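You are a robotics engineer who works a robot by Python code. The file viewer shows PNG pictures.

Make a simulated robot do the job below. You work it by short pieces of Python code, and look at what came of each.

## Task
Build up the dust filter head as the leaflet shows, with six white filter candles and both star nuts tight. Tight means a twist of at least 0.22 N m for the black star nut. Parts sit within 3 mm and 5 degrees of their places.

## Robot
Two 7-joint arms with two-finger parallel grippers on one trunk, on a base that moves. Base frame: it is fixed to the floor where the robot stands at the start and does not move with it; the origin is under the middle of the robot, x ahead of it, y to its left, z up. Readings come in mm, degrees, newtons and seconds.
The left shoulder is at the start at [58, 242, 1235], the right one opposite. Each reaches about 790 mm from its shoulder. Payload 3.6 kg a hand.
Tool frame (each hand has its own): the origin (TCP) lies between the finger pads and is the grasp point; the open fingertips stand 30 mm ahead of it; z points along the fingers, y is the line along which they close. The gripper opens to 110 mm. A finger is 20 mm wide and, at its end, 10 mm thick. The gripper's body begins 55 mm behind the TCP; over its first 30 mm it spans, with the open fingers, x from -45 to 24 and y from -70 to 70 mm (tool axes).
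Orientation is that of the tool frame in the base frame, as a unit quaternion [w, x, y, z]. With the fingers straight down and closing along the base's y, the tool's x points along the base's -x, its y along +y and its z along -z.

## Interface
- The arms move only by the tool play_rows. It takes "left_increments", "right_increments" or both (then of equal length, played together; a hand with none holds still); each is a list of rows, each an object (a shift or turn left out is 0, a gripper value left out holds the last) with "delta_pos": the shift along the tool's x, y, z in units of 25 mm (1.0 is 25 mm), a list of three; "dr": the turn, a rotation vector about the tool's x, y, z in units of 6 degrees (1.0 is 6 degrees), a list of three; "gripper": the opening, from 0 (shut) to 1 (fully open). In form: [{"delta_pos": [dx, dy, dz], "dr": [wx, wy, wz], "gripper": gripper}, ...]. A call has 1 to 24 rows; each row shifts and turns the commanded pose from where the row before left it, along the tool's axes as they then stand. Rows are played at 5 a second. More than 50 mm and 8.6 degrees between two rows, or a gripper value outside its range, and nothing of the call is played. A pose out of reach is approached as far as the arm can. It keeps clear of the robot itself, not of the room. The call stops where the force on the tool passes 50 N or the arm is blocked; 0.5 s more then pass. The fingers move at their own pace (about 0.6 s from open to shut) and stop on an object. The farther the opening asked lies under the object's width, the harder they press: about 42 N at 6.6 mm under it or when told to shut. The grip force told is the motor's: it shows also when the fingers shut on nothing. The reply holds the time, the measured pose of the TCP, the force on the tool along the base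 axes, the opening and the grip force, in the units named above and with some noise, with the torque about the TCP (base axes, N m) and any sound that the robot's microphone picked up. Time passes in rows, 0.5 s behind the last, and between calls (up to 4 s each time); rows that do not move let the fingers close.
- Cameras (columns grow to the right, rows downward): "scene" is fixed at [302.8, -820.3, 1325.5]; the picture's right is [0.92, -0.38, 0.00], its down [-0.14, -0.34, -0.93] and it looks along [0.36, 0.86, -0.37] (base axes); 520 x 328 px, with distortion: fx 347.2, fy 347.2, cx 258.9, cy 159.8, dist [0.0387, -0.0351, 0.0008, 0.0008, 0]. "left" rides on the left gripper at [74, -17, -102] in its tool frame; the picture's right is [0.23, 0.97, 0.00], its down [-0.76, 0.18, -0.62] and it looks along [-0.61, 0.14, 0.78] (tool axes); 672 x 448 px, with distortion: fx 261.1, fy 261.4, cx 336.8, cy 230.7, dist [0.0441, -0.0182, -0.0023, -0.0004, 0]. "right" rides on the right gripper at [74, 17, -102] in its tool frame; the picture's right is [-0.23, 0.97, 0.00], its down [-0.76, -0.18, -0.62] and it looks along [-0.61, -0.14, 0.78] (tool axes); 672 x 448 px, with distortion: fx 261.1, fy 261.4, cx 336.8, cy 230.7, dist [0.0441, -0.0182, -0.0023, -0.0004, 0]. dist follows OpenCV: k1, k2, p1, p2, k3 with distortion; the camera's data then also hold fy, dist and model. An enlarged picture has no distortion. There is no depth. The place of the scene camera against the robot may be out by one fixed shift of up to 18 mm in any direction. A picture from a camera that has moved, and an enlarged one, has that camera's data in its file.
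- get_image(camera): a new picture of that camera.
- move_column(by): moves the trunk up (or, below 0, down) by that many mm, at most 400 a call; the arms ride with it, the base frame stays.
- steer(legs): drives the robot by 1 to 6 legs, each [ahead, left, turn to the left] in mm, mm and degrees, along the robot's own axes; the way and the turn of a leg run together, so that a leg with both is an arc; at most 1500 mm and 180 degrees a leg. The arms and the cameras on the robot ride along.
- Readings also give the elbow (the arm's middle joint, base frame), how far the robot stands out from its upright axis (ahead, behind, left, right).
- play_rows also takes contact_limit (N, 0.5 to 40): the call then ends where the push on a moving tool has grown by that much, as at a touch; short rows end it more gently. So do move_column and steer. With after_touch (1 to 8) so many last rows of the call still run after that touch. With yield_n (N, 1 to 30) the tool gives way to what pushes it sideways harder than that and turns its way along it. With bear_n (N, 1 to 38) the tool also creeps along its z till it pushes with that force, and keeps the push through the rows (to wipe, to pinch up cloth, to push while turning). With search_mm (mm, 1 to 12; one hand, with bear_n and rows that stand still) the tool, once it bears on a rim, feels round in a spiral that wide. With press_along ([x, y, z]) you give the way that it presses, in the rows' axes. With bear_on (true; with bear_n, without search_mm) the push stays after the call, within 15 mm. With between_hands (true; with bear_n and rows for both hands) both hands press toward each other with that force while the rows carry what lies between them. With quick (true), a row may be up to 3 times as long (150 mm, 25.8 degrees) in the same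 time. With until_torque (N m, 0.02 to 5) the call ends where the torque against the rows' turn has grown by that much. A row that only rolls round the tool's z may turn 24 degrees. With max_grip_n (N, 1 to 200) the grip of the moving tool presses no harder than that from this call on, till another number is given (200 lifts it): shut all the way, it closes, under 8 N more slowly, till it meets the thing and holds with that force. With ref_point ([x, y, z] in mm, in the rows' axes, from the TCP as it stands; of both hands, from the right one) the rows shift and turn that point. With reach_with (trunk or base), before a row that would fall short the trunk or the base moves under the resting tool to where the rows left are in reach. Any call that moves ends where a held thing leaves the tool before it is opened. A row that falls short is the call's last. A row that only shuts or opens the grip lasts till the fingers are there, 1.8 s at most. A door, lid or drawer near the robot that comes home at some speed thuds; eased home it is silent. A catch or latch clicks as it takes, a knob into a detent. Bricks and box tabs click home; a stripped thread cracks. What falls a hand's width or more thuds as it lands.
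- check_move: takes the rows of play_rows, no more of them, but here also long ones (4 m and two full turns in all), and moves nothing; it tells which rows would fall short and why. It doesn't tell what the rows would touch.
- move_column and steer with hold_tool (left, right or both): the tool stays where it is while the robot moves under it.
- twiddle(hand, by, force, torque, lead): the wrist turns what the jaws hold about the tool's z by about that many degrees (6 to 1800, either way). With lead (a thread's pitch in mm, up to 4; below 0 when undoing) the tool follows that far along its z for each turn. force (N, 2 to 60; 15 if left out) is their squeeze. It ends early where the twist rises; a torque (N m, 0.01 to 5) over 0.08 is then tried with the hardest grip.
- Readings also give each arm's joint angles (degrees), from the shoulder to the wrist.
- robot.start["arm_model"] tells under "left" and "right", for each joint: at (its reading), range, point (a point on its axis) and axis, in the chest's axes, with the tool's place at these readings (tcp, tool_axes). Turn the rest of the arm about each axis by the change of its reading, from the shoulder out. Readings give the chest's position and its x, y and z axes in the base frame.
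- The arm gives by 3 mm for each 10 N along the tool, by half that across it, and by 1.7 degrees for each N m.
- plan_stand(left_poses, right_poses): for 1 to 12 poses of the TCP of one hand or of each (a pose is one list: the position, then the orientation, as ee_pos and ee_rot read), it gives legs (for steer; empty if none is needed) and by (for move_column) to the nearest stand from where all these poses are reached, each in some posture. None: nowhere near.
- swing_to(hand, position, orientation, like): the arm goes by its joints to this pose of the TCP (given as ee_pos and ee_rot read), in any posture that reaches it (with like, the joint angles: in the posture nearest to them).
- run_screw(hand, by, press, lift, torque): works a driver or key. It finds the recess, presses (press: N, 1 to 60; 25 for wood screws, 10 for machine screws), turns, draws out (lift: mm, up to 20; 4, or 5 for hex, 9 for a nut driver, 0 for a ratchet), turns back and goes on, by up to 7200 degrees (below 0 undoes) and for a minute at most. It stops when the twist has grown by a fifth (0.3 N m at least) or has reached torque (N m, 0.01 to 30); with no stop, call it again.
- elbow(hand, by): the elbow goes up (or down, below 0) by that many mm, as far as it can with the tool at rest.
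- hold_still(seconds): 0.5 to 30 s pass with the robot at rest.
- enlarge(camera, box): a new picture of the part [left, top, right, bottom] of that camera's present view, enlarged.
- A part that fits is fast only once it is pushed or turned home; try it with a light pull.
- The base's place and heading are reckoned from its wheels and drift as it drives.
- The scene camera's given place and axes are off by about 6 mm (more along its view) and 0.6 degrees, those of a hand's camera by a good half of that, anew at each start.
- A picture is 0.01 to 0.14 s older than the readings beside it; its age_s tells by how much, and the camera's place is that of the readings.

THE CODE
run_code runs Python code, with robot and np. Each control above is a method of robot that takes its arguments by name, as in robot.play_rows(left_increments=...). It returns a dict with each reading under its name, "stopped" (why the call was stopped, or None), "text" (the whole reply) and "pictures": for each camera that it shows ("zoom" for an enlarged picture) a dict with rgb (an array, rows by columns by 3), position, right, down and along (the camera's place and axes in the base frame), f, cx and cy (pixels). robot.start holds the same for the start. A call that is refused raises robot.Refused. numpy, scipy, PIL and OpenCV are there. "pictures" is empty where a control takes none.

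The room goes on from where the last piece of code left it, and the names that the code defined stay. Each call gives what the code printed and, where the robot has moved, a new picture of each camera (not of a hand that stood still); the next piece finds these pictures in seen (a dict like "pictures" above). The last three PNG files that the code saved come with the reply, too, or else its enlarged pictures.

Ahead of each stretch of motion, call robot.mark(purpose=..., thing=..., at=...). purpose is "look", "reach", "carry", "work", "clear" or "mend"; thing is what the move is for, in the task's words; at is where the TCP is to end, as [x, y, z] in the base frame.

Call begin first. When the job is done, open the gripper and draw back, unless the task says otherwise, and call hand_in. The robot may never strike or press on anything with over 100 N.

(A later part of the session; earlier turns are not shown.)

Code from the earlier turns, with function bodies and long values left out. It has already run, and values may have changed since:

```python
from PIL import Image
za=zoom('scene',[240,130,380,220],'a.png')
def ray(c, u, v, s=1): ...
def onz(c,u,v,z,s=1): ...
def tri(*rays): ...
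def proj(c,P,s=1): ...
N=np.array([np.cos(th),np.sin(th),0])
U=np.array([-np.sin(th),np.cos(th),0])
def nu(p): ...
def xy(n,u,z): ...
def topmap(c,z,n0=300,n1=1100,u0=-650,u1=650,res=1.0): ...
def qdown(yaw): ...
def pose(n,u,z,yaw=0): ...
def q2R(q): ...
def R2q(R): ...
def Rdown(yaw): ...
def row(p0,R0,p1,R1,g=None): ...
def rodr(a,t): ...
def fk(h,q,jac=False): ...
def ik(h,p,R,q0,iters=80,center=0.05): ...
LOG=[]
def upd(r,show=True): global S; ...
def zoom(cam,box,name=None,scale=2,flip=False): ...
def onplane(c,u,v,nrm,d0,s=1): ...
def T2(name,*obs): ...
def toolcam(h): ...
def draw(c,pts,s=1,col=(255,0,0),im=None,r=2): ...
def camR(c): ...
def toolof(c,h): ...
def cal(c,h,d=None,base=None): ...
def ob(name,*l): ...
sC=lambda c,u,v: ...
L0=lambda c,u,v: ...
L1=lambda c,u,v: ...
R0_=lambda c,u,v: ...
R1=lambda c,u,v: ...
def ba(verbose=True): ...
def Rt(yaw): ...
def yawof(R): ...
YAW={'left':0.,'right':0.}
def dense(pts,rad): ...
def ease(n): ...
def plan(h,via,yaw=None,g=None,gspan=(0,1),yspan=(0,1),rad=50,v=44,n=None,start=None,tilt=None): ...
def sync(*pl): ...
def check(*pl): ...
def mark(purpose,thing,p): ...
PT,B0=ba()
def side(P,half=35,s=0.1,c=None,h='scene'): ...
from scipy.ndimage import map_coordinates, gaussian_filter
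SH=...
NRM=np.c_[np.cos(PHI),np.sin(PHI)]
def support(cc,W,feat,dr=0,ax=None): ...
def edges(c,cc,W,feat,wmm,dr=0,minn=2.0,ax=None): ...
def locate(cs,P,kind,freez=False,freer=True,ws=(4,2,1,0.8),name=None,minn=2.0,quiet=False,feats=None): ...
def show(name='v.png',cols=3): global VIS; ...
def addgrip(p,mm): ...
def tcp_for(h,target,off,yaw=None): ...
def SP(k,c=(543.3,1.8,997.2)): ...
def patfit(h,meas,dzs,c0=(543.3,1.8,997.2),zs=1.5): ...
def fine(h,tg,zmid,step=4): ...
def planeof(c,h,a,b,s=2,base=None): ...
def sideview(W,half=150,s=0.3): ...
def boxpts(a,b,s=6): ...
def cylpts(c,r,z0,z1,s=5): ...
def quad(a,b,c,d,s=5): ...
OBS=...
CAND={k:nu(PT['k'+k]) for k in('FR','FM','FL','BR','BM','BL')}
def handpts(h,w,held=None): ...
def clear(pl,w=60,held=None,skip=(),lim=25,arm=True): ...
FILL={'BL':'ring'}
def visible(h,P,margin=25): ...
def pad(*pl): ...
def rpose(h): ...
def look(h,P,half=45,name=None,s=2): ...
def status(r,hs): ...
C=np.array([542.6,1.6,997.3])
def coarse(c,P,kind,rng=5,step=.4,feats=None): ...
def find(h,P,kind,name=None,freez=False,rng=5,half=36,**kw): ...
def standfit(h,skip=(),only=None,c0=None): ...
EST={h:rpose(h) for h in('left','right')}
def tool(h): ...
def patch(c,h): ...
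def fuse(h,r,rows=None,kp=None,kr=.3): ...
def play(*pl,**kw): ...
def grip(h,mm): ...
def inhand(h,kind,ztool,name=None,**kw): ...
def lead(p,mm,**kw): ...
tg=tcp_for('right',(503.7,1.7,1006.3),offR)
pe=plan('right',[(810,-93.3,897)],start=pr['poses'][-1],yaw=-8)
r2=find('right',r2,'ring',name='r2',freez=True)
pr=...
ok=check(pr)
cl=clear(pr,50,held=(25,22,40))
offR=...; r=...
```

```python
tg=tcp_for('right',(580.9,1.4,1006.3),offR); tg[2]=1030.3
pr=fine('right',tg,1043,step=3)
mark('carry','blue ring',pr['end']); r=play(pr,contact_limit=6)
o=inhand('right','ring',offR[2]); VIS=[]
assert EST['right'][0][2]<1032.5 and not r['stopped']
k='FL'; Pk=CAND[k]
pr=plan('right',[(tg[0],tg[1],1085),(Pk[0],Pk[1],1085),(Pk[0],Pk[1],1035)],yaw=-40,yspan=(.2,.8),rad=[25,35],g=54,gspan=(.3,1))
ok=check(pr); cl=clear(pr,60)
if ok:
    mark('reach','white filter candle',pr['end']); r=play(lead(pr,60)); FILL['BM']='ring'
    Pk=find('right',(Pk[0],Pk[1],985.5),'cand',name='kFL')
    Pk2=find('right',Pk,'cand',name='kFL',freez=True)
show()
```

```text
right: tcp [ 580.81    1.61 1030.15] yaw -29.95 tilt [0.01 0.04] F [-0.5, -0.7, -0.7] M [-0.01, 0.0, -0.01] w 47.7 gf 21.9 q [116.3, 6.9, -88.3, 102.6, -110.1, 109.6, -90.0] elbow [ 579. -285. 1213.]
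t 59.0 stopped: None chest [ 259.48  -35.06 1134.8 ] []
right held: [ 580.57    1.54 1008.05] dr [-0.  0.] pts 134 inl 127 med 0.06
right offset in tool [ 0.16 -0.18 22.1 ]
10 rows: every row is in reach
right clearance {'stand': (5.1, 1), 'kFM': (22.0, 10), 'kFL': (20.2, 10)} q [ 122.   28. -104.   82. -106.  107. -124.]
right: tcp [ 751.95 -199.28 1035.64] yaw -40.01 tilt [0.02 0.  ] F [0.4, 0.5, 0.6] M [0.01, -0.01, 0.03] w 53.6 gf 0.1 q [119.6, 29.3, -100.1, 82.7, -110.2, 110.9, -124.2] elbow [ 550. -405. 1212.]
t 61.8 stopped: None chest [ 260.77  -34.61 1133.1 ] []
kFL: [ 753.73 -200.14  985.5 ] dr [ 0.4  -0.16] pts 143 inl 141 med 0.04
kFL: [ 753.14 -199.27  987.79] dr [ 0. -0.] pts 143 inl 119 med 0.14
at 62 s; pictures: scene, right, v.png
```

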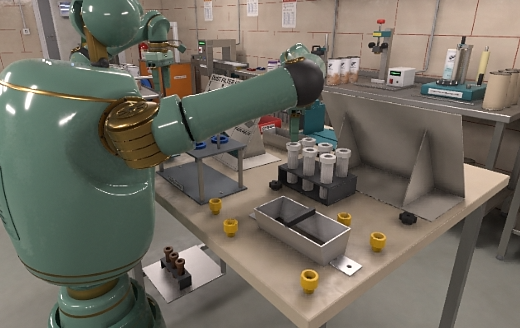

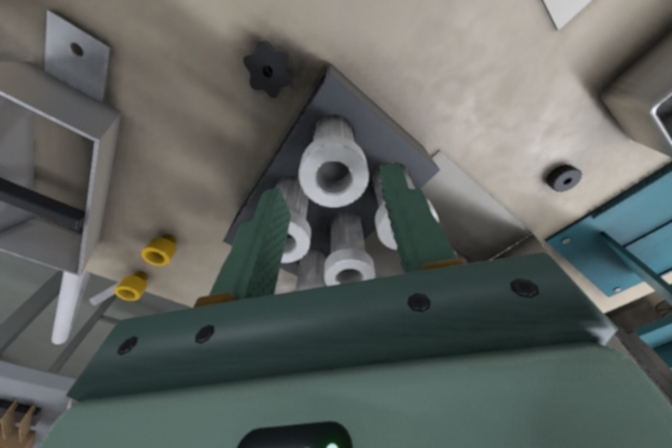

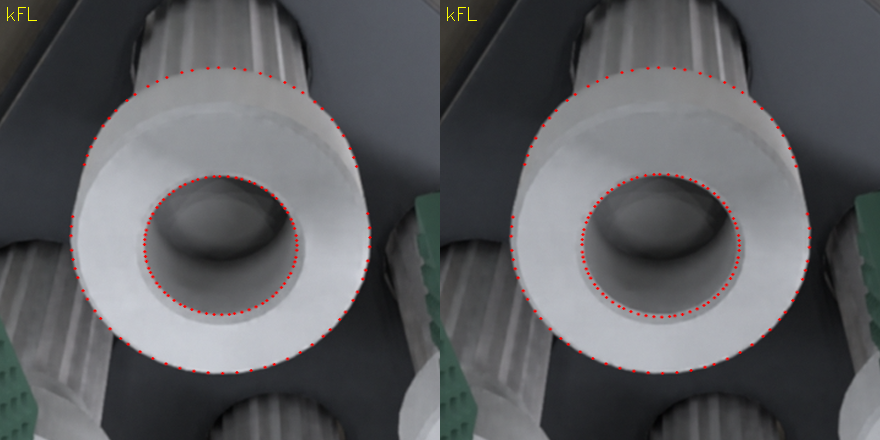

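```python
SH['cand']=[[(0,20.5),(-1,21.5),(-14,21.5)],[(-1,11.0)]]
Pk=find('right',Pk,'cand',name='kFL',freez=True)
znut1=look('right',nu(PT['nut1']),32)
pr=addgrip(plan('right',[(Pk[0],Pk[1],Pk[2]+19)],v=16),0)
mark('reach','white filter candle',pr['end']); r=play(pr,max_grip_n=25)
offR=inhand('right','cand',19)
assert 39<r['right_grip_width']<44
OBS.pop('kFL')
for k in('FR','FM','FL','BR','BM','BL'): OBS['s'+k]=cylpts(SP(k,C),25,998,1006.5)
LC=126
tg=tcp_for('right',SP('BL',C)+[0,0,9+14+LC],offR)
pr=plan('right',[(Pk[0],Pk[1],1085),(715,-170,1182),(620,20,1182),(tg[0],tg[1],1182),tg],rad=[15,50,30,14],v=40)
ok=check(pr); cl=clear(pr,43,held=(16,19,19+LC),skip=('rack',)); show()
```

```text
kFL: [ 753.55 -199.89  986.11] dr [ 0. -0.] pts 144 inl 142 med 0.04
right: tcp [ 753.68 -199.56 1004.98] yaw -40.03 tilt [0.02 0.04] F [0.5, 0.5, 0.1] M [0.01, -0.01, -0.03] w 41.7 gf 22.1 q [116.1, 29.5, -100.4, 83.3, -111.2, 107.4, -122.2] elbow [ 554. -409. 1197.]
t 63.9 stopped: None chest [ 260.7   -34.49 1133.1 ] []
right held: [ 752.77 -198.96  986.67] dr [-0.  0.] pts 124 inl 122 med 0.04
right offset in tool [ 1.07 -0.11 18.31]
14 rows: every row is in reach
right clearance {'kFM': (14.6, 1), 'kBL': (19.7, 1), 'sBL': (13.1, 14), 'stand': (22.6, 14)} q [137.  -7. -89.  74. -94. 118. -96.]
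at 64 s; pictures: scene, right, v.png
```

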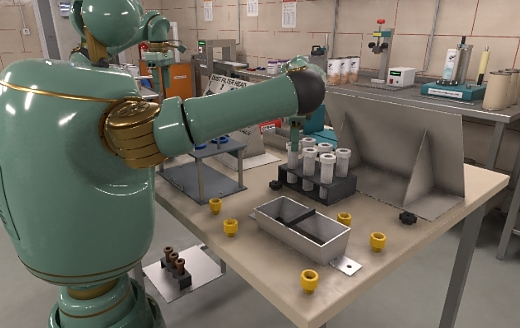

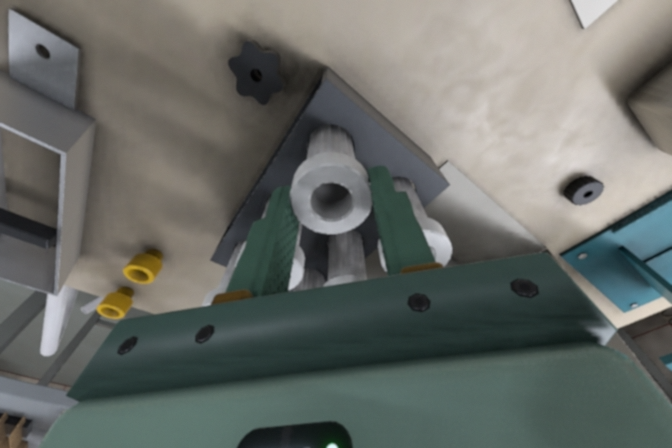

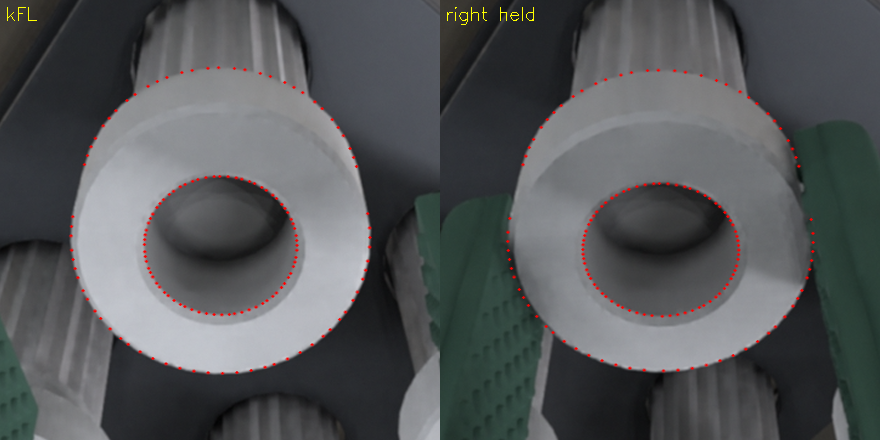

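```python
pr=plan('right',[(753.7,-199.6,1125),(715,-165,1182),(tg[0],tg[1],1182),tg],rad=[25,35,14],v=40)
ok=check(pr); cl=clear(pr,43,held=(16,19,19+LC),skip=('rack',))
mark('carry','white filter candle',pr['end']); r=play(pr)
offR=inhand('right','cand',offR[2]); VIS=[]
ck=look('right',SP('BL',C)+[0,0,20],45,'a.png')
zoom('scene',[170,90,250,150],'b.png');
```

```text
14 rows: every row is in reach
right clearance {'kFM': (14.7, 1), 'kBL': (19.7, 1), 'sBL': (13.1, 14), 'stand': (22.6, 14)} q [137.  -7. -89.  74. -94. 118. -96.]
right: tcp [ 582.18   70.14 1164.68] yaw -40.03 tilt [0.02 0.  ] F [0.1, -0.4, -0.4] M [0.01, -0.01, -0.02] w 41.7 gf 22.1 q [132.8, -7.6, -83.6, 74.5, -102.9, 123.5, -96.9] elbow [ 539. -208. 1295.]
t 67.1 stopped: None chest [ 259.83  -36.   1134.8 ] []
right held: [ 581.35   70.67 1146.29] dr [-0.  0.] pts 122 inl 119 med 0.05
right offset in tool [ 0.97 -0.12 18.39]
at 67 s; pictures: scene, right, a.png, b.png
```

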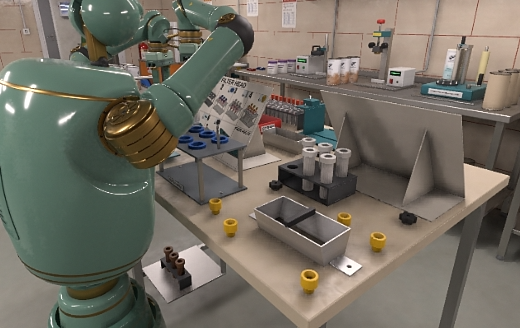

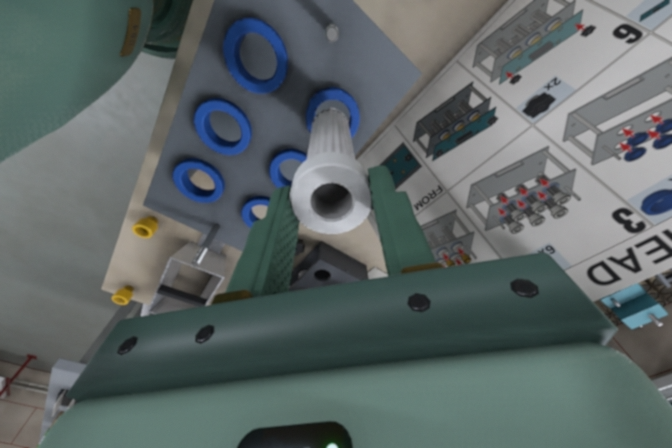

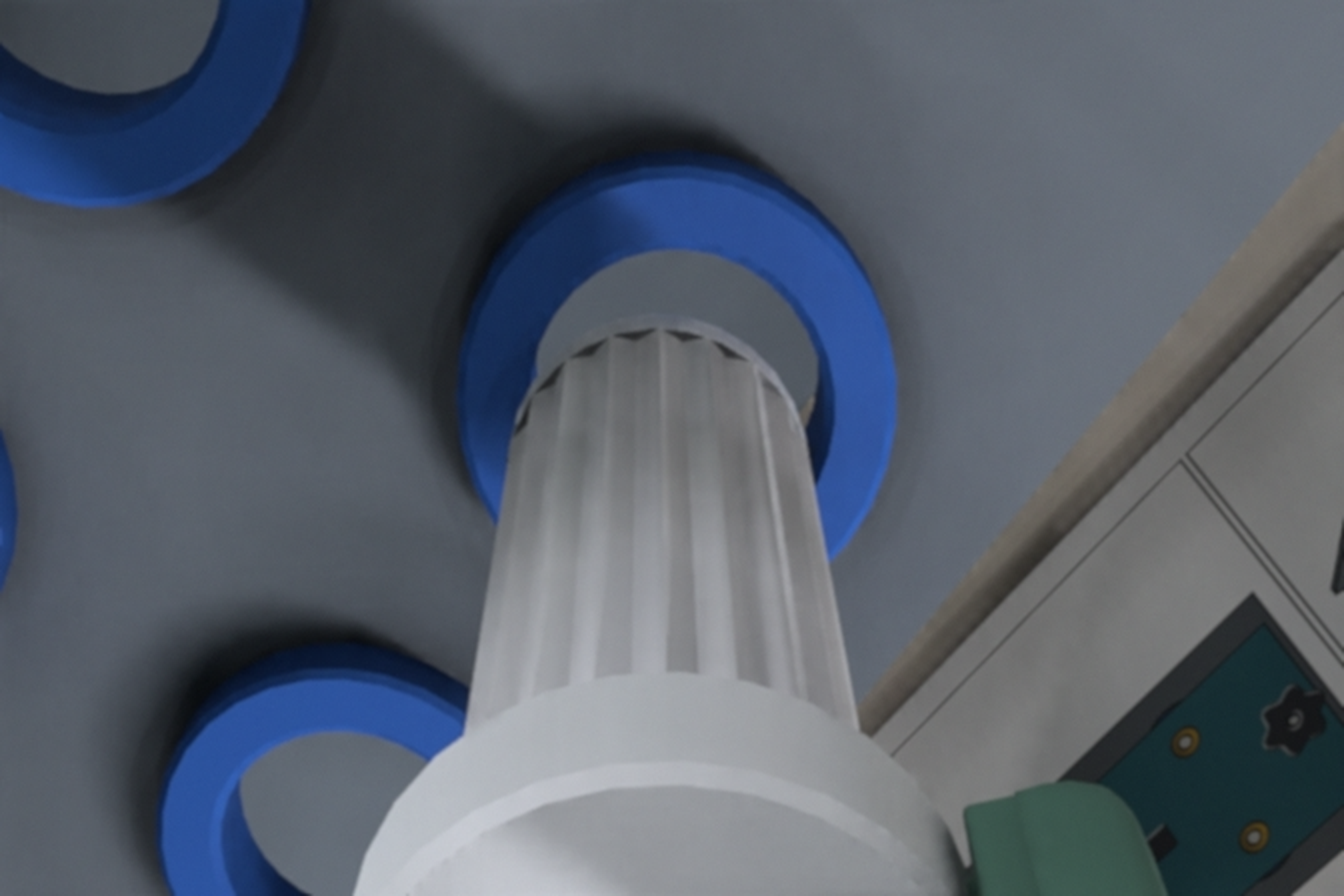

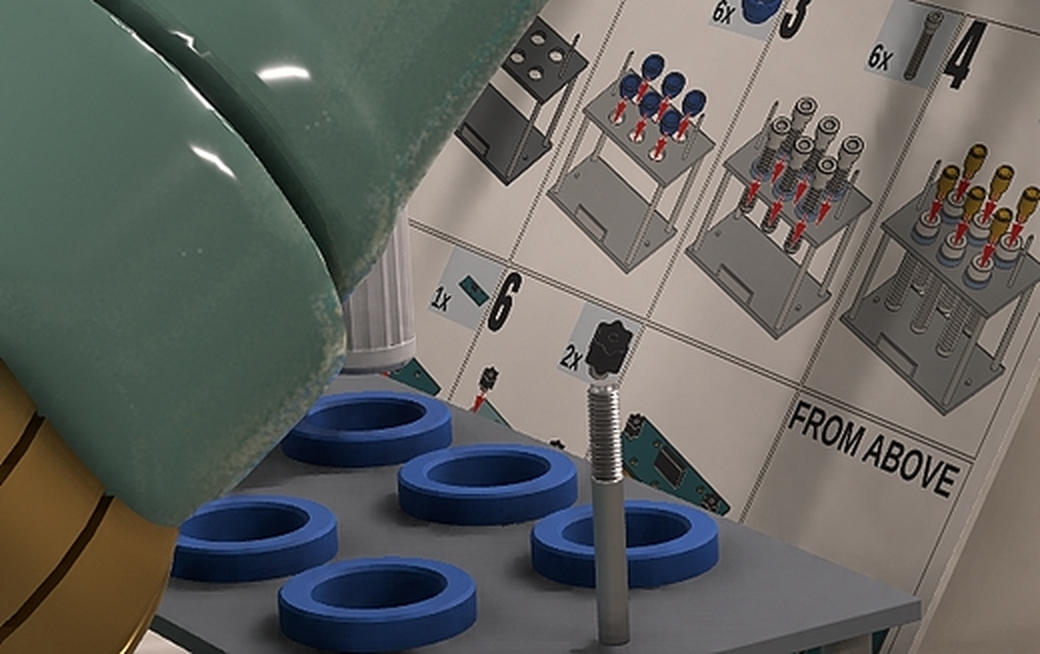

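```python
MASK=[None]
_edges=edges
def edges(c,cc,W,feat,wmm,dr=0,minn=2.0,ax=None):
    E,ok,k=_edges(c,cc,W,feat,wmm,dr,minn,ax)
    if MASK[0] is not None: ok=ok&(NRM[:,1]<MASK[0])
    return E,ok,k
def coarse(c,P,kind,rng=5,step=.4,feats=None):
    cc=cal(c,c['h']); W=xy(*P)
    if 'sm' not in c: c['sm']=gaussian_filter(c['rgb'].astype(np.float32),(1.2,1.2,0))
    if 'gx' not in c: c['gy'],c['gx']=np.gradient(c['sm'],axis=(0,1))
    feats=list(SH[kind] if feats is None else feats); uv=[];nr=[];J=[]
    if kind=='hole': feats.append([(-5,20.1)])
    for j,f in enumerate(feats):
        a=support(cc,W,f)[0]; keep=np.ones(len(a),bool)
        if kind=='hole' and j==1: keep=support(cc,W,f)[1]<support(cc,W,feats[0])[1]-2
        if MASK[0] is not None: keep&=NRM[:,1]<MASK[0]
        uv.append(a[keep]); nr.append(NRM[keep]); J.append(np.stack([support(cc,W+N,f)[0]-a,support(cc,W+U,f)[0]-a],-1)[keep])
    uv=np.vstack(uv);nr=np.vstack(nr);J=np.vstack(J)
    g=np.arange(-rng,rng+.01,step); D=np.stack(np.meshgrid(g,g,indexing='ij'),-1).reshape(-1,2)
    Pp=uv[None]+np.einsum('pij,dj->dpi',J,D); v=0
    for k in range(3):
        gx=map_coordinates(c['gx'][...,k],[Pp[...,1],Pp[...,0]],order=1); gy=map_coordinates(c['gy'][...,k],[Pp[...,1],Pp[...,0]],order=1)
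        v=v+(gx*nr[:,0]+gy*nr[:,1])**2
    v=np.sqrt(v); sc=(v/(v+(1.5 if kind=='hole' else 4))).mean(1); d=D[sc.argmax()]
    return np.array(P)+[d[0],d[1],0]
LC=124
def candle_lineup(k,off):
    p,R=tool('right'); ring=SP(k,C)+[0,0,9]; c=look('right',ring+[0,0,5],36)
    MASK[0]=-0.1; P=coarse(c,ring,'ring'); Q=locate(c,P,'ring',name='ring '+k,ws=(.7,.5,.4),freer=False)
    foot=nu(p+R.apply(off+[0,0,LC-2])); f=[[(0,16)]]
    MASK[0]=-0.15; P=coarse(c,foot,'x',rng=4,step=.25,feats=f); F=locate(c,P,'x',feats=f,name='foot',ws=(.6,.4,.3),freer=False,minn=.8)
    MASK[0]=None
    print('foot off the axis',R.inv().apply(xy(*F)-xy(*foot))[:2],'ring - foot',(Q-F)[:2]); return Q,F
Q,F=candle_lineup('BL',offR); show()
```

```text
ring BL: [ 581.44   71.73 1006.3 ] dr [-0.  0.] pts 63 inl 60 med 0.10
foot: [ 581.3    68.51 1024.29] dr [0.] pts 33 inl 28 med 0.07
foot off the axis [-1.35 -1.63] ring - foot [0.13 3.22]
at 67 s; pictures: v.png
```

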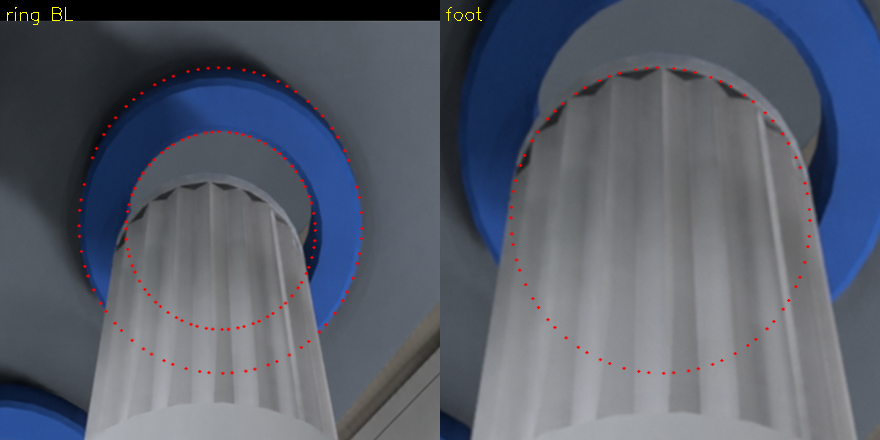

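```python
def candle_lineup(k,off):
    p,R=tool('right'); ring=SP(k,C)+[0,0,9]; c=look('right',ring+[0,0,5],36)
    MASK[0]=-0.1; P=coarse(c,ring,'ring'); Q=locate(c,P,'ring',name='ring '+k,ws=(.7,.5,.4),freer=False)
    foot=nu(p+R.apply(off+[0,0,LC-2])); f=[[(0,16)],[(6,16)]]
    MASK[0]=-0.25; P=coarse(c,foot,'x',rng=4,step=.25,feats=f); F=locate(c,P,'x',feats=f,name='foot',ws=(.5,.4,.3),freer=False,minn=.8)
    MASK[0]=None
    print('foot off the axis',R.inv().apply(xy(*F)-xy(*foot))[:2],'ring - foot',(Q-F)[:2]); return Q,F
Q,F=candle_lineup('BL',offR); show()
def steps(h,pts,step):
    p,R=tool(h); R1=Rt(YAW[h]); poses=[(p,R)]
    for P,s in zip(pts,step):
        a=poses[-1][0]; b=xy(*P); n=max(1,int(np.ceil(np.linalg.norm(b-a)/s)))
        poses+=[(a+(b-a)*(i+1)/n,R1) for i in range(n)]
    return dict(h=h,rows=[row(*poses[i],*poses[i+1]) for i in range(len(poses)-1)],yaw=YAW[h],end=poses[-1][0],poses=poses)
p=nu(tool('right')[0]); a=p+[*(Q-F)[:2],0]; e=tcp_for('right',(Q[0],Q[1],1020.3+.7),offR)
print(p,a,e)
```

```text
ring BL: [ 581.45   71.73 1006.3 ] dr [-0.  0.] pts 65 inl 63 med 0.10
foot: [ 580.53   69.7  1024.29] dr [-0.  0.] pts 62 inl 56 med 0.05
foot off the axis [-0.   -1.22] ring - foot [0.92 2.03]
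[ 582.18   70.14 1164.68] [ 583.1    72.17 1164.68] [ 582.28   71.2  1039.39]
at 67 s; pictures: v.png
```

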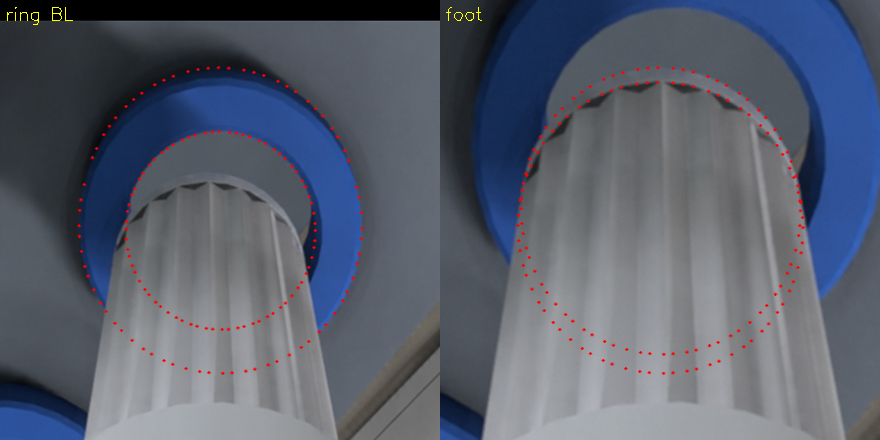

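```python
pr=steps('right',[a-[0,0,6],a-[0,0,26],e],[7,5,10])
mark('carry','white filter candle',pr['end']); r=play(pr,contact_limit=5)
o=inhand('right','cand',offR[2]); show()
```

```text
right: tcp [ 584.11   72.81 1145.64] yaw -40.04 tilt [ 0.02 -0.  ] F [0.1, 0.6, -0.6] M [0.01, 0.01, 0.0] w 41.7 gf 21.8 q [130.6, -7.7, -84.1, 76.2, -103.6, 121.2, -94.5] elbow [ 543. -209. 1282.]
t 68.7 stopped: stopped in row 5 (right hand): the force on the tool changed by as much as was asked; the commanded pose now lies on the row's line, as far along as the tool got chest [ 259.92  -36.03 1134.7 ] []
right held: [ 583.29   73.33 1127.25] dr [-0.  0.] pts 122 inl 121 med 0.04
right offset in tool [ 0.96 -0.12 18.39]
at 69 s; pictures: scene, right, v.png
```

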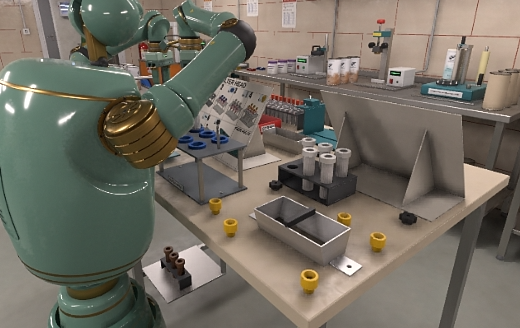

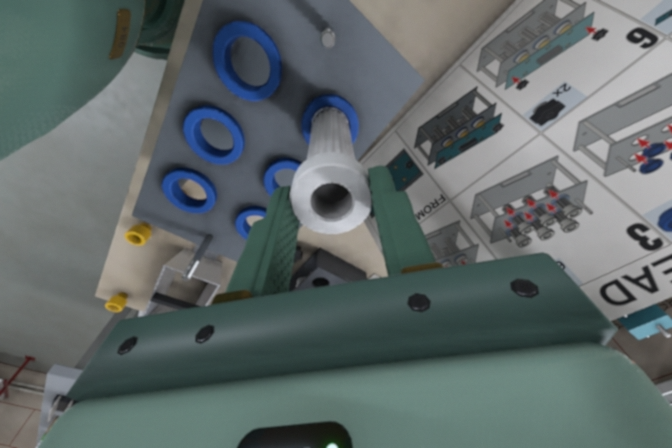

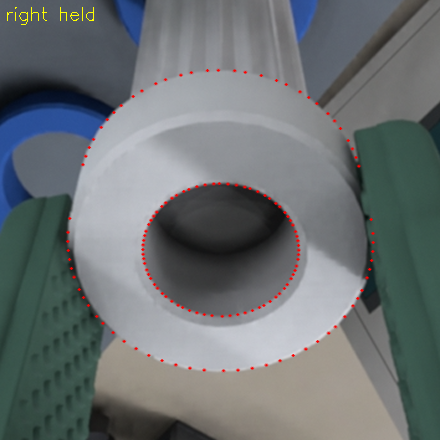

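```python
ck=look('right',SP('BL',C)+[0,0,12],36,'a.png')
zoom('scene',[175,112,225,145],'b.png')
Q,F=candle_lineup('BL',offR); show()
```

```text
ring BL: [ 582.35   71.71 1006.3 ] dr [-0.  0.] pts 64 inl 60 med 0.11
foot: [ 581.06   73.63 1005.25] dr [-0.  0.] pts 62 inl 46 med 0.13
foot off the axis [ 1.9  -1.15] ring - foot [ 1.29 -1.92]
at 69 s; pictures: a.png, b.png, v.png
```

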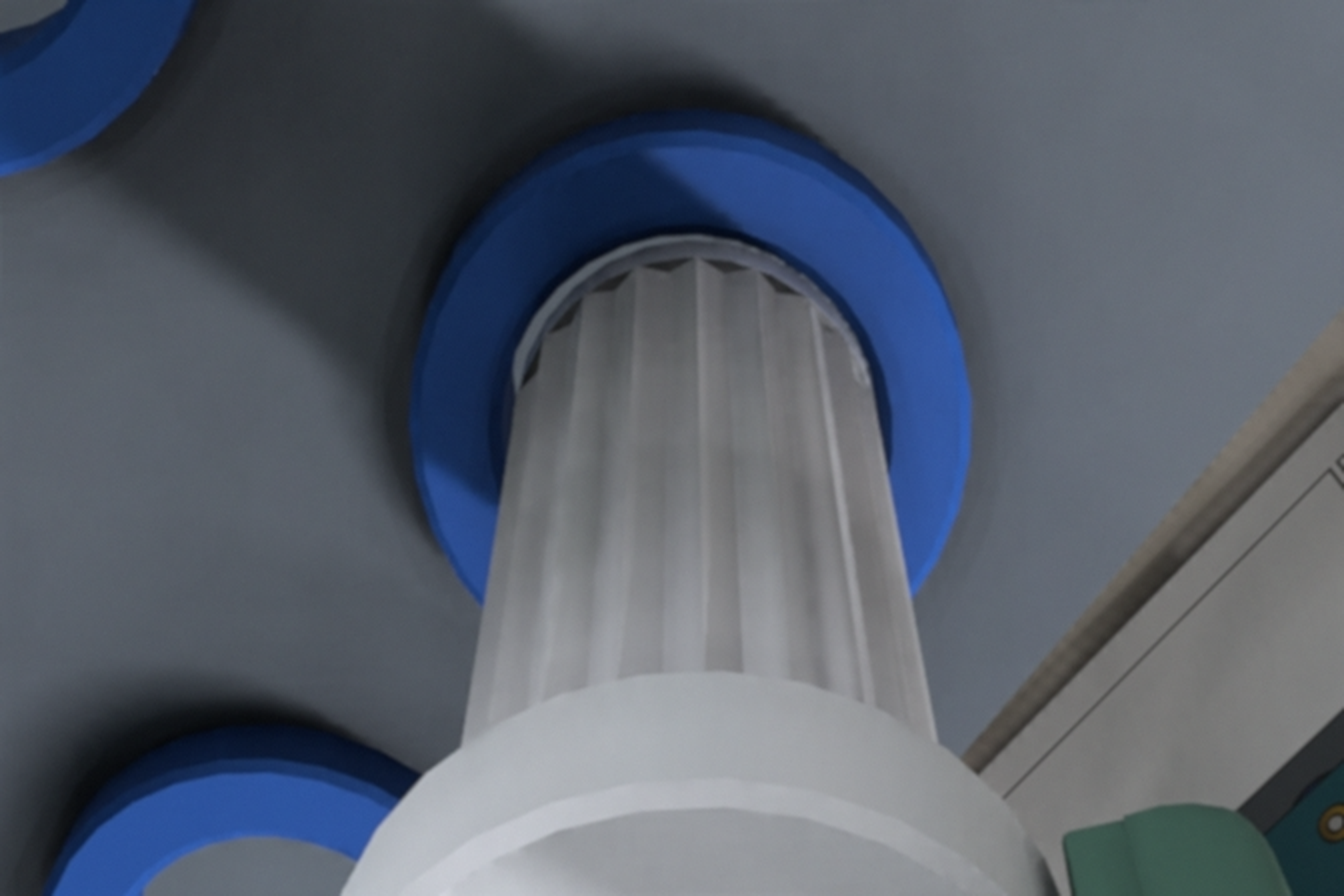

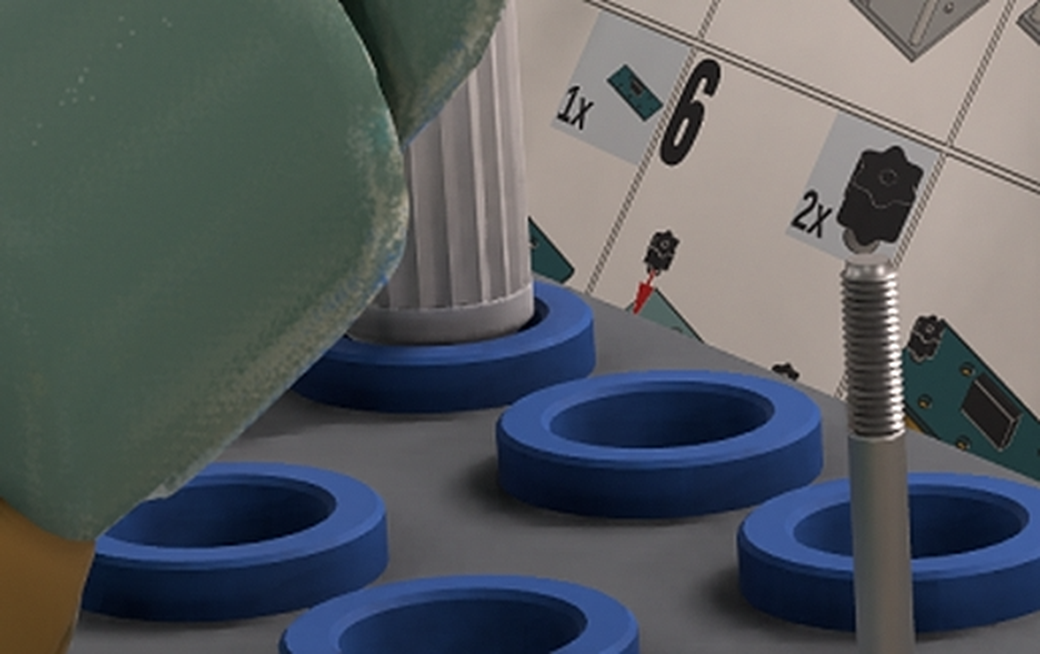

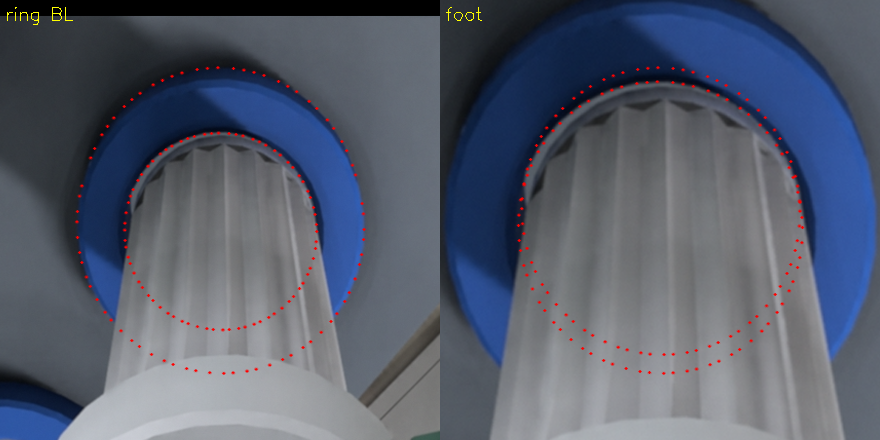

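```python
e=tcp_for('right',(582.35,71.7,1021),offR)
pr=steps('right',[e],[10])
mark('carry','white filter candle',pr['end']); r=play(pr,contact_limit=7)
o=inhand('right','cand',offR[2]); show()
```

```text
right: tcp [ 582.96   72.26 1039.01] yaw -40.03 tilt [0.01 0.04] F [0.0, -2.0, 1.8] M [-0.03, 0.01, 0.01] w 41.2 gf 22.1 q [118.1, -6.2, -88.7, 87.5, -108.6, 109.7, -81.9] elbow [ 571. -219. 1221.]
t 73.3 stopped: None chest [ 259.8   -36.09 1134.8 ] []
right held: [ 582.12   72.82 1020.4 ] dr [-0.  0.] pts 126 inl 126 med 0.06
right offset in tool [ 1.   -0.11 18.61]
at 73 s; pictures: scene, right, v.png
```

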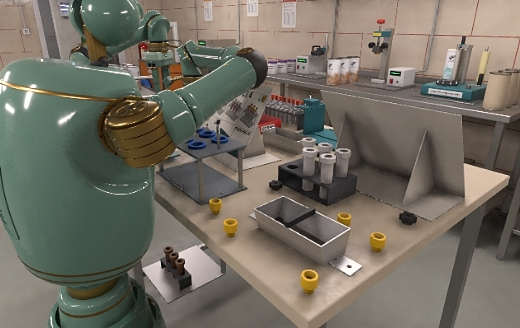

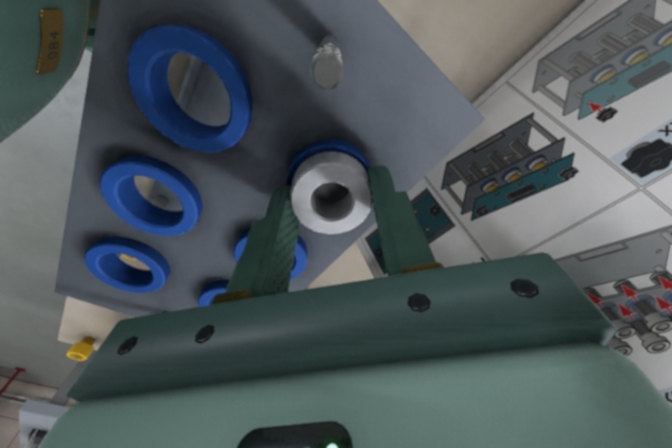

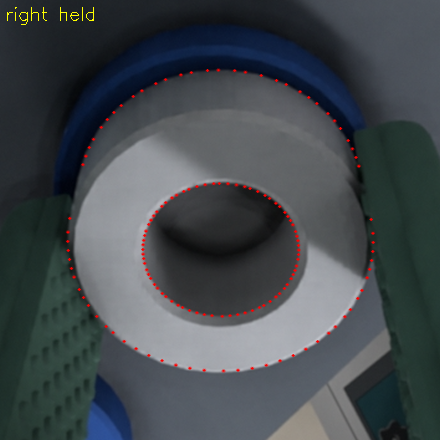

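```python
def fetch_candle(k,dest,via,yaw=-40,yaw2=None):
    global offR,Q,F
    p=nu(tool('right')[0]); Pk=CAND[k]
    pr=plan('right',[(p[0],p[1],1110 if p[0]<560 else 1090),(Pk[0],Pk[1],1090),(Pk[0],Pk[1],1033)],yaw=yaw,yspan=(.2,.8),rad=[28,40])
    ok=check(pr); cl=clear(pr,54); assert ok and min(v[0] for kk,v in cl.items() if v[1]>1)>8
    mark('reach','white filter candle',pr['end']); r=play(lead(pr,54)); assert not r['stopped']
    Pk=find('right',(Pk[0],Pk[1],986),'cand',name='k'+k,freez=True); assert abs(Pk[2]-986)<2.5
    pr=addgrip(plan('right',[(Pk[0],Pk[1],Pk[2]+19)],v=16),0)
    mark('reach','white filter candle',pr['end']); r=play(pr,max_grip_n=25); assert 39<r['right_grip_width']<44
    offR=inhand('right','cand',19); VIS.pop(); OBS.pop('k'+k)
    yaw2=yaw if yaw2 is None else yaw2
    tg=tcp_for('right',SP(dest,C)+[0,0,9+14+LC],offR,yaw2); p=nu(tool('right')[0])
    pr=plan('right',[(p[0],p[1],1185)]+[(a,b,1185) for a,b in via]+[(tg[0],tg[1],1185),tg],yaw=yaw2,yspan=(.35,.85),rad=[55]+[40]*len(via)+[16],v=40)
    ok=check(pr); cl=clear(pr,43,held=(16,19,19+LC),skip=('rack',)); assert ok and min(v[0] for v in cl.values())>8
    mark('carry','white filter candle',pr['end']); r=play(pr); assert not r['stopped']
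    offR=inhand('right','cand',offR[2]); VIS.pop()
    Q,F=candle_lineup(dest,offR); show()
def seat_candle(dest):
    p=nu(tool('right')[0]); a=p+[*(Q-F)[:2],0]; e=tcp_for('right',(Q[0],Q[1],1021.3),offR)
    pr=steps('right',[a-[0,0,7],a-[0,0,34]],[8,5.5])
    mark('carry','white filter candle',xy(*e)); r=play(pr,contact_limit=8)
    if r['stopped']: print('STOPPED'); return False
    pr=plan('right',[e],v=20); r=play(pr)
    o=inhand('right','cand',offR[2]); VIS.pop(); FILL[dest]='cand'; OBS['c'+dest]=cylpts(SP(dest,C),21.5,1007,1020.5); return True
FILL['BL']='cand'; OBS['cBL']=cylpts(SP('BL',C),21.5,1007,1020.5)
fetch_candle('FM','FL',[])
```

```text
13 rows: every row is in reach
right clearance {'stand': (13.9, 1), 'sBM': (14.6, 1), 'sBL': (4.5, 1), 'cBL': (3.6, 1), 'kFR': (21.5, 13), 'kFM': (17.1, 13)} q [ 123.   37. -107.   84. -107.  107. -130.]
right: tcp [ 751.97 -264.17 1032.65] yaw -40.01 tilt [-0.04 -0.05] F [0.3, 0.0, -0.6] M [-0.03, 0.0, -0.03] w 54.5 gf 0.1 q [120.9, 37.8, -102.8, 84.8, -110.6, 110.4, -130.8] elbow [ 532. -446. 1210.]
t 77.2 stopped: None chest [ 260.89  -35.59 1134.2 ] []
kFM: [ 751.86 -264.73  986.51] dr [ 0. -0.] pts 143 inl 140 med 0.03
right: tcp [ 751.91 -265.36 1005.58] yaw -39.99 tilt [0.02 0.02] F [-0.5, 0.4, 2.5] M [-0.07, -0.01, -0.02] w 41.4 gf 25.3 q [117.9, 38.6, -102.9, 86.1, -111.3, 107.3, -128.8] elbow [ 529. -450. 1196.]
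t 79.1 stopped: None chest [ 261.08  -35.65 1134.1 ] []
right held: [ 751.84 -265.58  986.64] dr [ 0. -0.] pts 125 inl 123 med 0.04
right offset in tool [-0.09 -0.2  18.94]
17 rows: every row is in reach
right clearance {'kFR': (15.4, 1), 'kBM': (20.9, 1), 'sFL': (13.8, 17), 'stand': (23.2, 17)} q [139.  -7. -82.  88. -91. 114. -80.]
right: tcp [ 505.63   71.82 1163.95] yaw -39.98 tilt [0.02 0.01] F [1.2, -0.7, -1.3] M [0.0, -0.01, 0.02] w 41.4 gf 25.0 q [133.5, -7.4, -77.3, 88.0, -99.8, 121.2, -80.8] elbow [ 533. -209. 1300.]
t 82.8 stopped: None chest [ 259.24  -34.15 1134.2 ] []
right held: [ 505.63   71.55 1144.99] dr [ 0. -0.] pts 125 inl 124 med 0.04
right offset in tool [-0.18 -0.2  18.96]
ring FL: [ 504.63   71.47 1006.3 ] dr [-0.  0.] pts 65 inl 65 med 0.07
foot: [ 506.18   72.49 1023.  ] dr [-0.  0.] pts 62 inl 56 med 0.06
foot off the axis [0.17 1.11] ring - foot [-1.54 -1.02]
at 83 s; pictures: scene, right, v.png
```

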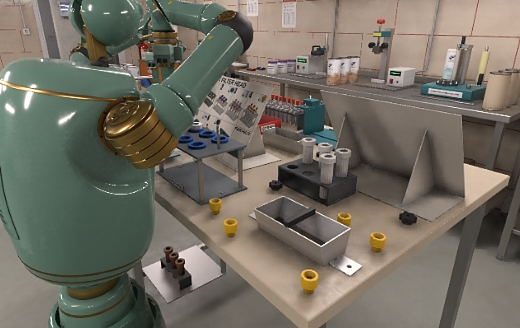

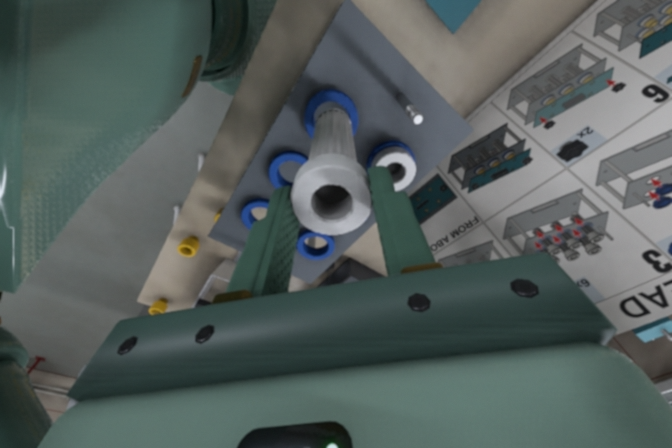

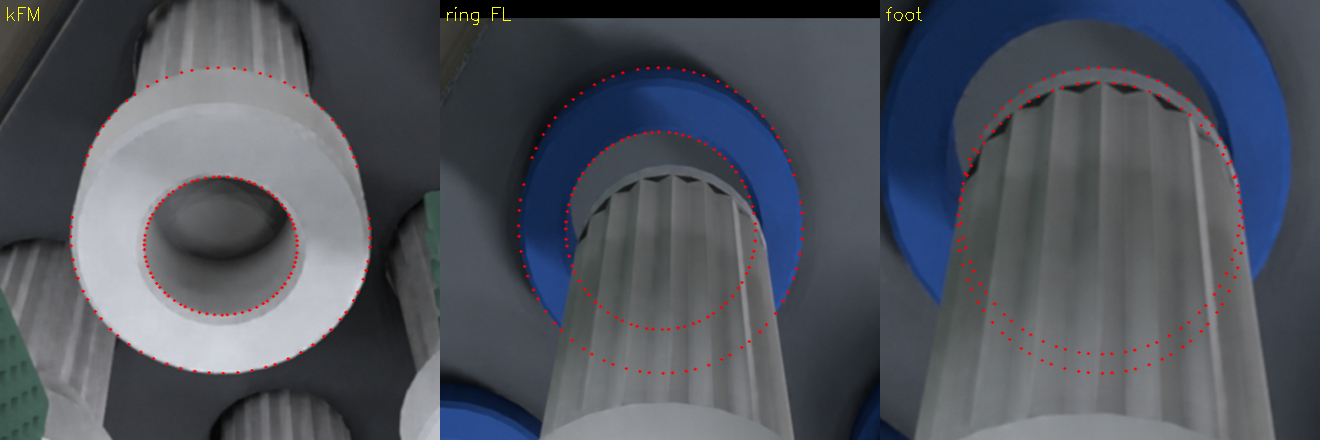

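```python
seat_candle('FL')
```

```text
right: tcp [ 504.13   70.97 1130.1 ] yaw -40.00 tilt [ 0. -0.] F [-0.1, 0.0, -1.1] M [0.0, 0.01, 0.0] w 41.4 gf 24.7 q [129.3, -7.1, -78.7, 92.9, -101.3, 117.4, -75.8] elbow [ 544. -211. 1281.]
t 84.5 stopped: None chest [ 259.43  -34.21 1134.2 ] []
right: tcp [ 504.78   71.73 1039.39] yaw -39.98 tilt [0.01 0.01] F [0.1, 0.2, -0.6] M [0.02, -0.03, 0.04] w 41.4 gf 24.7 q [119.2, -7.2, -85.4, 100.9, -106.8, 107.9, -66.2] elbow [ 566. -211. 1227.]
t 86.2 stopped: None chest [ 259.36  -34.08 1134.2 ] []
right held: [ 504.79   71.44 1020.4 ] dr [ 0. -0.] pts 124 inl 124 med 0.05
right offset in tool [-0.19 -0.21 18.99]
at 86 s; pictures: scene, right, 358_zoom.png
```

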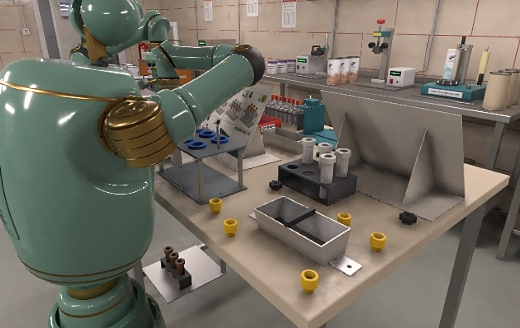

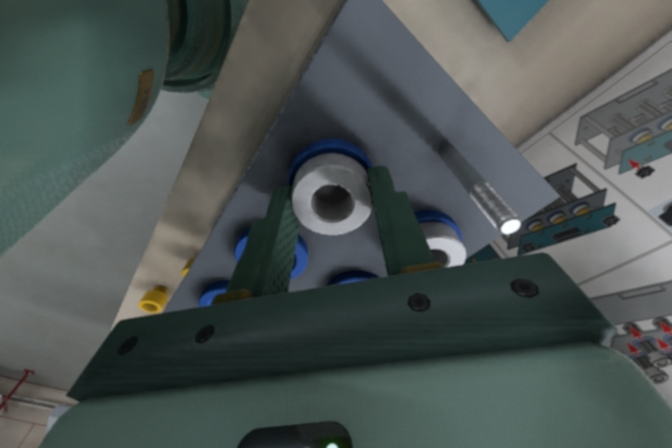

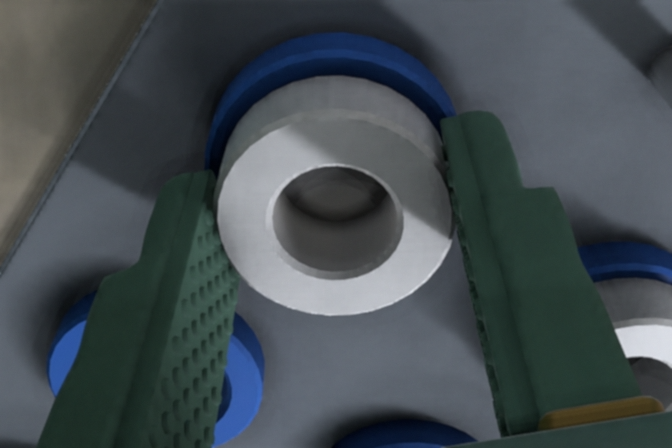

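```python
fetch_candle('FR','FM',[(620,-130)])
```

```text
16 rows: every row is in reach
right clearance {'stand': (14.1, 1), 'studL': (18.3, 1), 'sFM': (14.4, 1), 'sFL': (5.0, 1), 'cFL': (5.4, 1), 'kFR': (17.1, 16)} q [ 125.   44. -109.   83. -108.  109. -139.]
right: tcp [ 750.76 -330.26 1033.28] yaw -39.98 tilt [-0.01  0.02] F [-0.3, -0.5, 0.0] M [-0.01, 0.02, 0.02] w 54.4 gf 0.1 q [122.9, 44.9, -106.7, 84.1, -110.5, 110.2, -139.1] elbow [ 503. -480. 1215.]
t 90.2 stopped: None chest [ 258.79  -35.27 1137.2 ] []
kFR: [ 752.21 -330.84  986.12] dr [-0.  0.] pts 142 inl 142 med 0.03
right: tcp [ 752.72 -330.22 1004.77] yaw -39.99 tilt [0.04 0.03] F [-0.8, -0.1, 0.1] M [0.02, 0.0, 0.03] w 41.2 gf 23.4 q [119.3, 45.1, -106.4, 84.5, -110.9, 106.6, -136.9] elbow [ 508. -479. 1201.]
t 92.0 stopped: None chest [ 258.85  -35.08 1137.2 ] []
right held: [ 752.25 -330.07  987.01] dr [-0.  0.] pts 122 inl 121 med 0.03
right offset in tool [ 0.45 -0.17 17.75]
17 rows: every row is in reach
right clearance {'kBR': (20.7, 1), 'sFM': (12.6, 17), 'stand': (22.1, 17)} q [137.   6. -82. 102. -91. 114. -78.]
right: tcp [ 744.66 -316.93 1169.71] yaw -40.01 tilt [-0.09  0.21] F [0.0, 0.1, 0.4] M [0.04, 0.0, 0.0] w 7.2 gf 0.2 q [138.7, 36.6, -110.7, 71.4, -108.1, 127.6, -153.7] elbow [ 494. -443. 1285.]
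t 93.8 stopped: stopped in row 7 (right hand): the held thing left the tool; the commanded pose is now the measured one chest [ 260.32  -36.78 1136.5 ] []
Traceback (most recent call last):
  File "code61", line 1, in <module>
    fetch_candle('FR','FM',[(620,-130)])
    ~~~~~~~~~~~~^^^^^^^^^^^^^^^^^^^^^^^^
  File "code59", line 16, in fetch_candle
    mark('carry','white filter candle',pr['end']); r=play(pr); assert not r['stopped']
                                                                      ^^^^^^^^^^^^^^^^
AssertionError
at 94 s; pictures: scene, right, 363_zoom.png, 366_zoom.png
```

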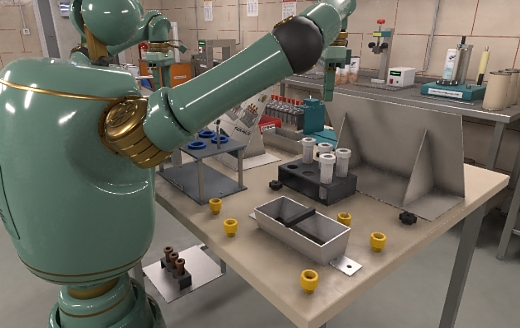

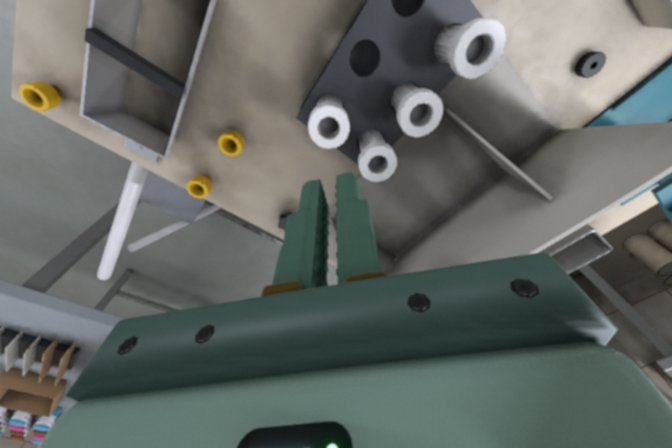

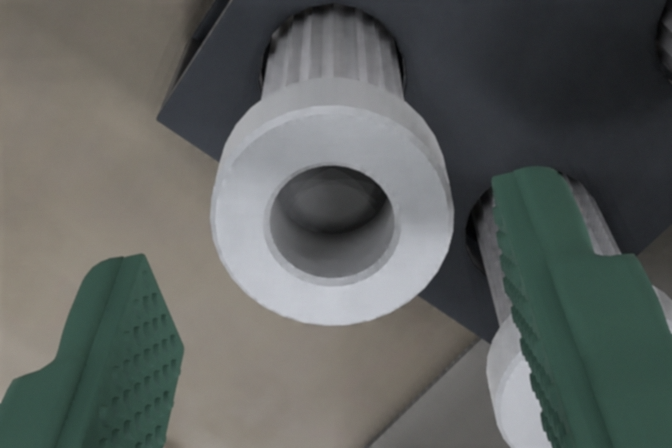

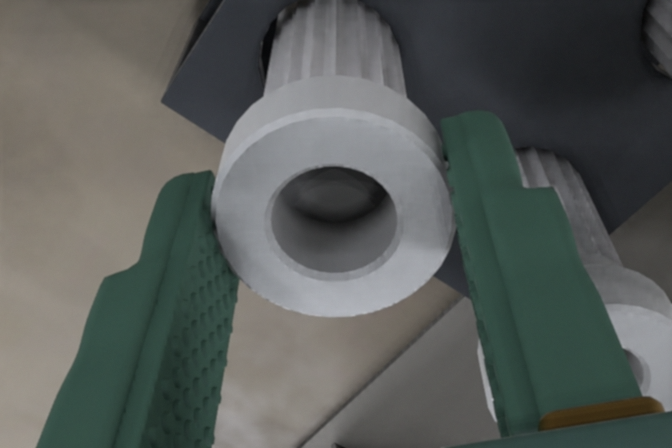

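```python
print(LOG[-1]['text'])
VIS=[]
za2=zoom('scene',[240,130,380,220],'a.png')
d=np.abs(za2['rgb'].astype(int)-za['rgb'].astype(int)).sum(2); 
Image.fromarray(np.clip(d*2,0,255).astype(np.uint8)).resize((1040,654)).save('b.png')
Pk=find('right',CAND['FR'],'cand',name='kFR',freez=True)
for k in('BL','BM','BR'): CAND[k]=find('right',CAND[k],'cand',name='k'+k,freez=True)
SH['rh']=[[(0,17.3)]]
for k in('FM',): print(find('right',(752,-264.7,912),'rh',name='rack hole'))
show()
```

```text
clock: 93.8
left_ee_pos: [479.1, 488.1, 1125.1]
left_ee_rot: [0.0, 0.945, -0.328, -0.001]
left_contact_force: [0.0, 0.4, -1.0]
left_moment: [0.02, -0.02, -0.01]
left_grip_width: 60.0
left_gripper_force: 0.1
left_joint angles: [133.8, 71.8, -93.1, 111.5, -127.6, 145.5, -69.5]
left_elbow: [228.5, 584.5, 1195.0]
right_ee_pos: [804.7, -86.8, 1170.2]
right_ee_rot: [-0.003, 0.201, 0.98, 0.003]
right_contact_force: [0.0, 0.1, 0.4]
right_moment: [0.04, 0.0, 0.0]
right_grip_width: 7.2
right_gripper_force: 0.2
right_joint angles: [138.7, 36.6, -110.7, 71.4, -108.1, 127.6, -153.7]
right_elbow: [600.8, -280.9, 1285.1]
right joints allow a turn about the tool's z of: [350.0, -20.0]
trunk travel left (down, up): [-250.0, 513.0]
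robot x, y, heading: [191.0, 22.8, 16.5]
stands out: [614.0, 328.0, 595.0, 481.0]
chest position: [259.8, 40.3, 1136.5]
chest axes: [[0.9404, 0.2772, -0.197], [-0.2826, 0.9592, 0.0005], [0.1891, 0.0552, 0.9804]]
stopped in row 7 (right hand): the held thing left the tool; the commanded pose is now the measured one
kFR: [ 750.36 -330.62  986.03] dr [ 0. -0.] pts 144 inl 144 med 0.03
kBL: [ 818.73 -199.36  985.95] dr [-0.  0.] pts 144 inl 136 med 0.04
kBM: [ 818.11 -265.42  986.  ] dr [-0.  0.] pts 144 inl 144 med 0.03
kBR: [ 819.01 -330.06  985.57] dr [-0.  0.] pts 144 inl 144 med 0.03
rack hole: [ 751.54 -264.66  912.  ] dr [-0.28] pts 72 inl 72 med 0.11
[ 751.54 -264.66  912.  ]
at 94 s; pictures: a.png, b.png, v.png
```

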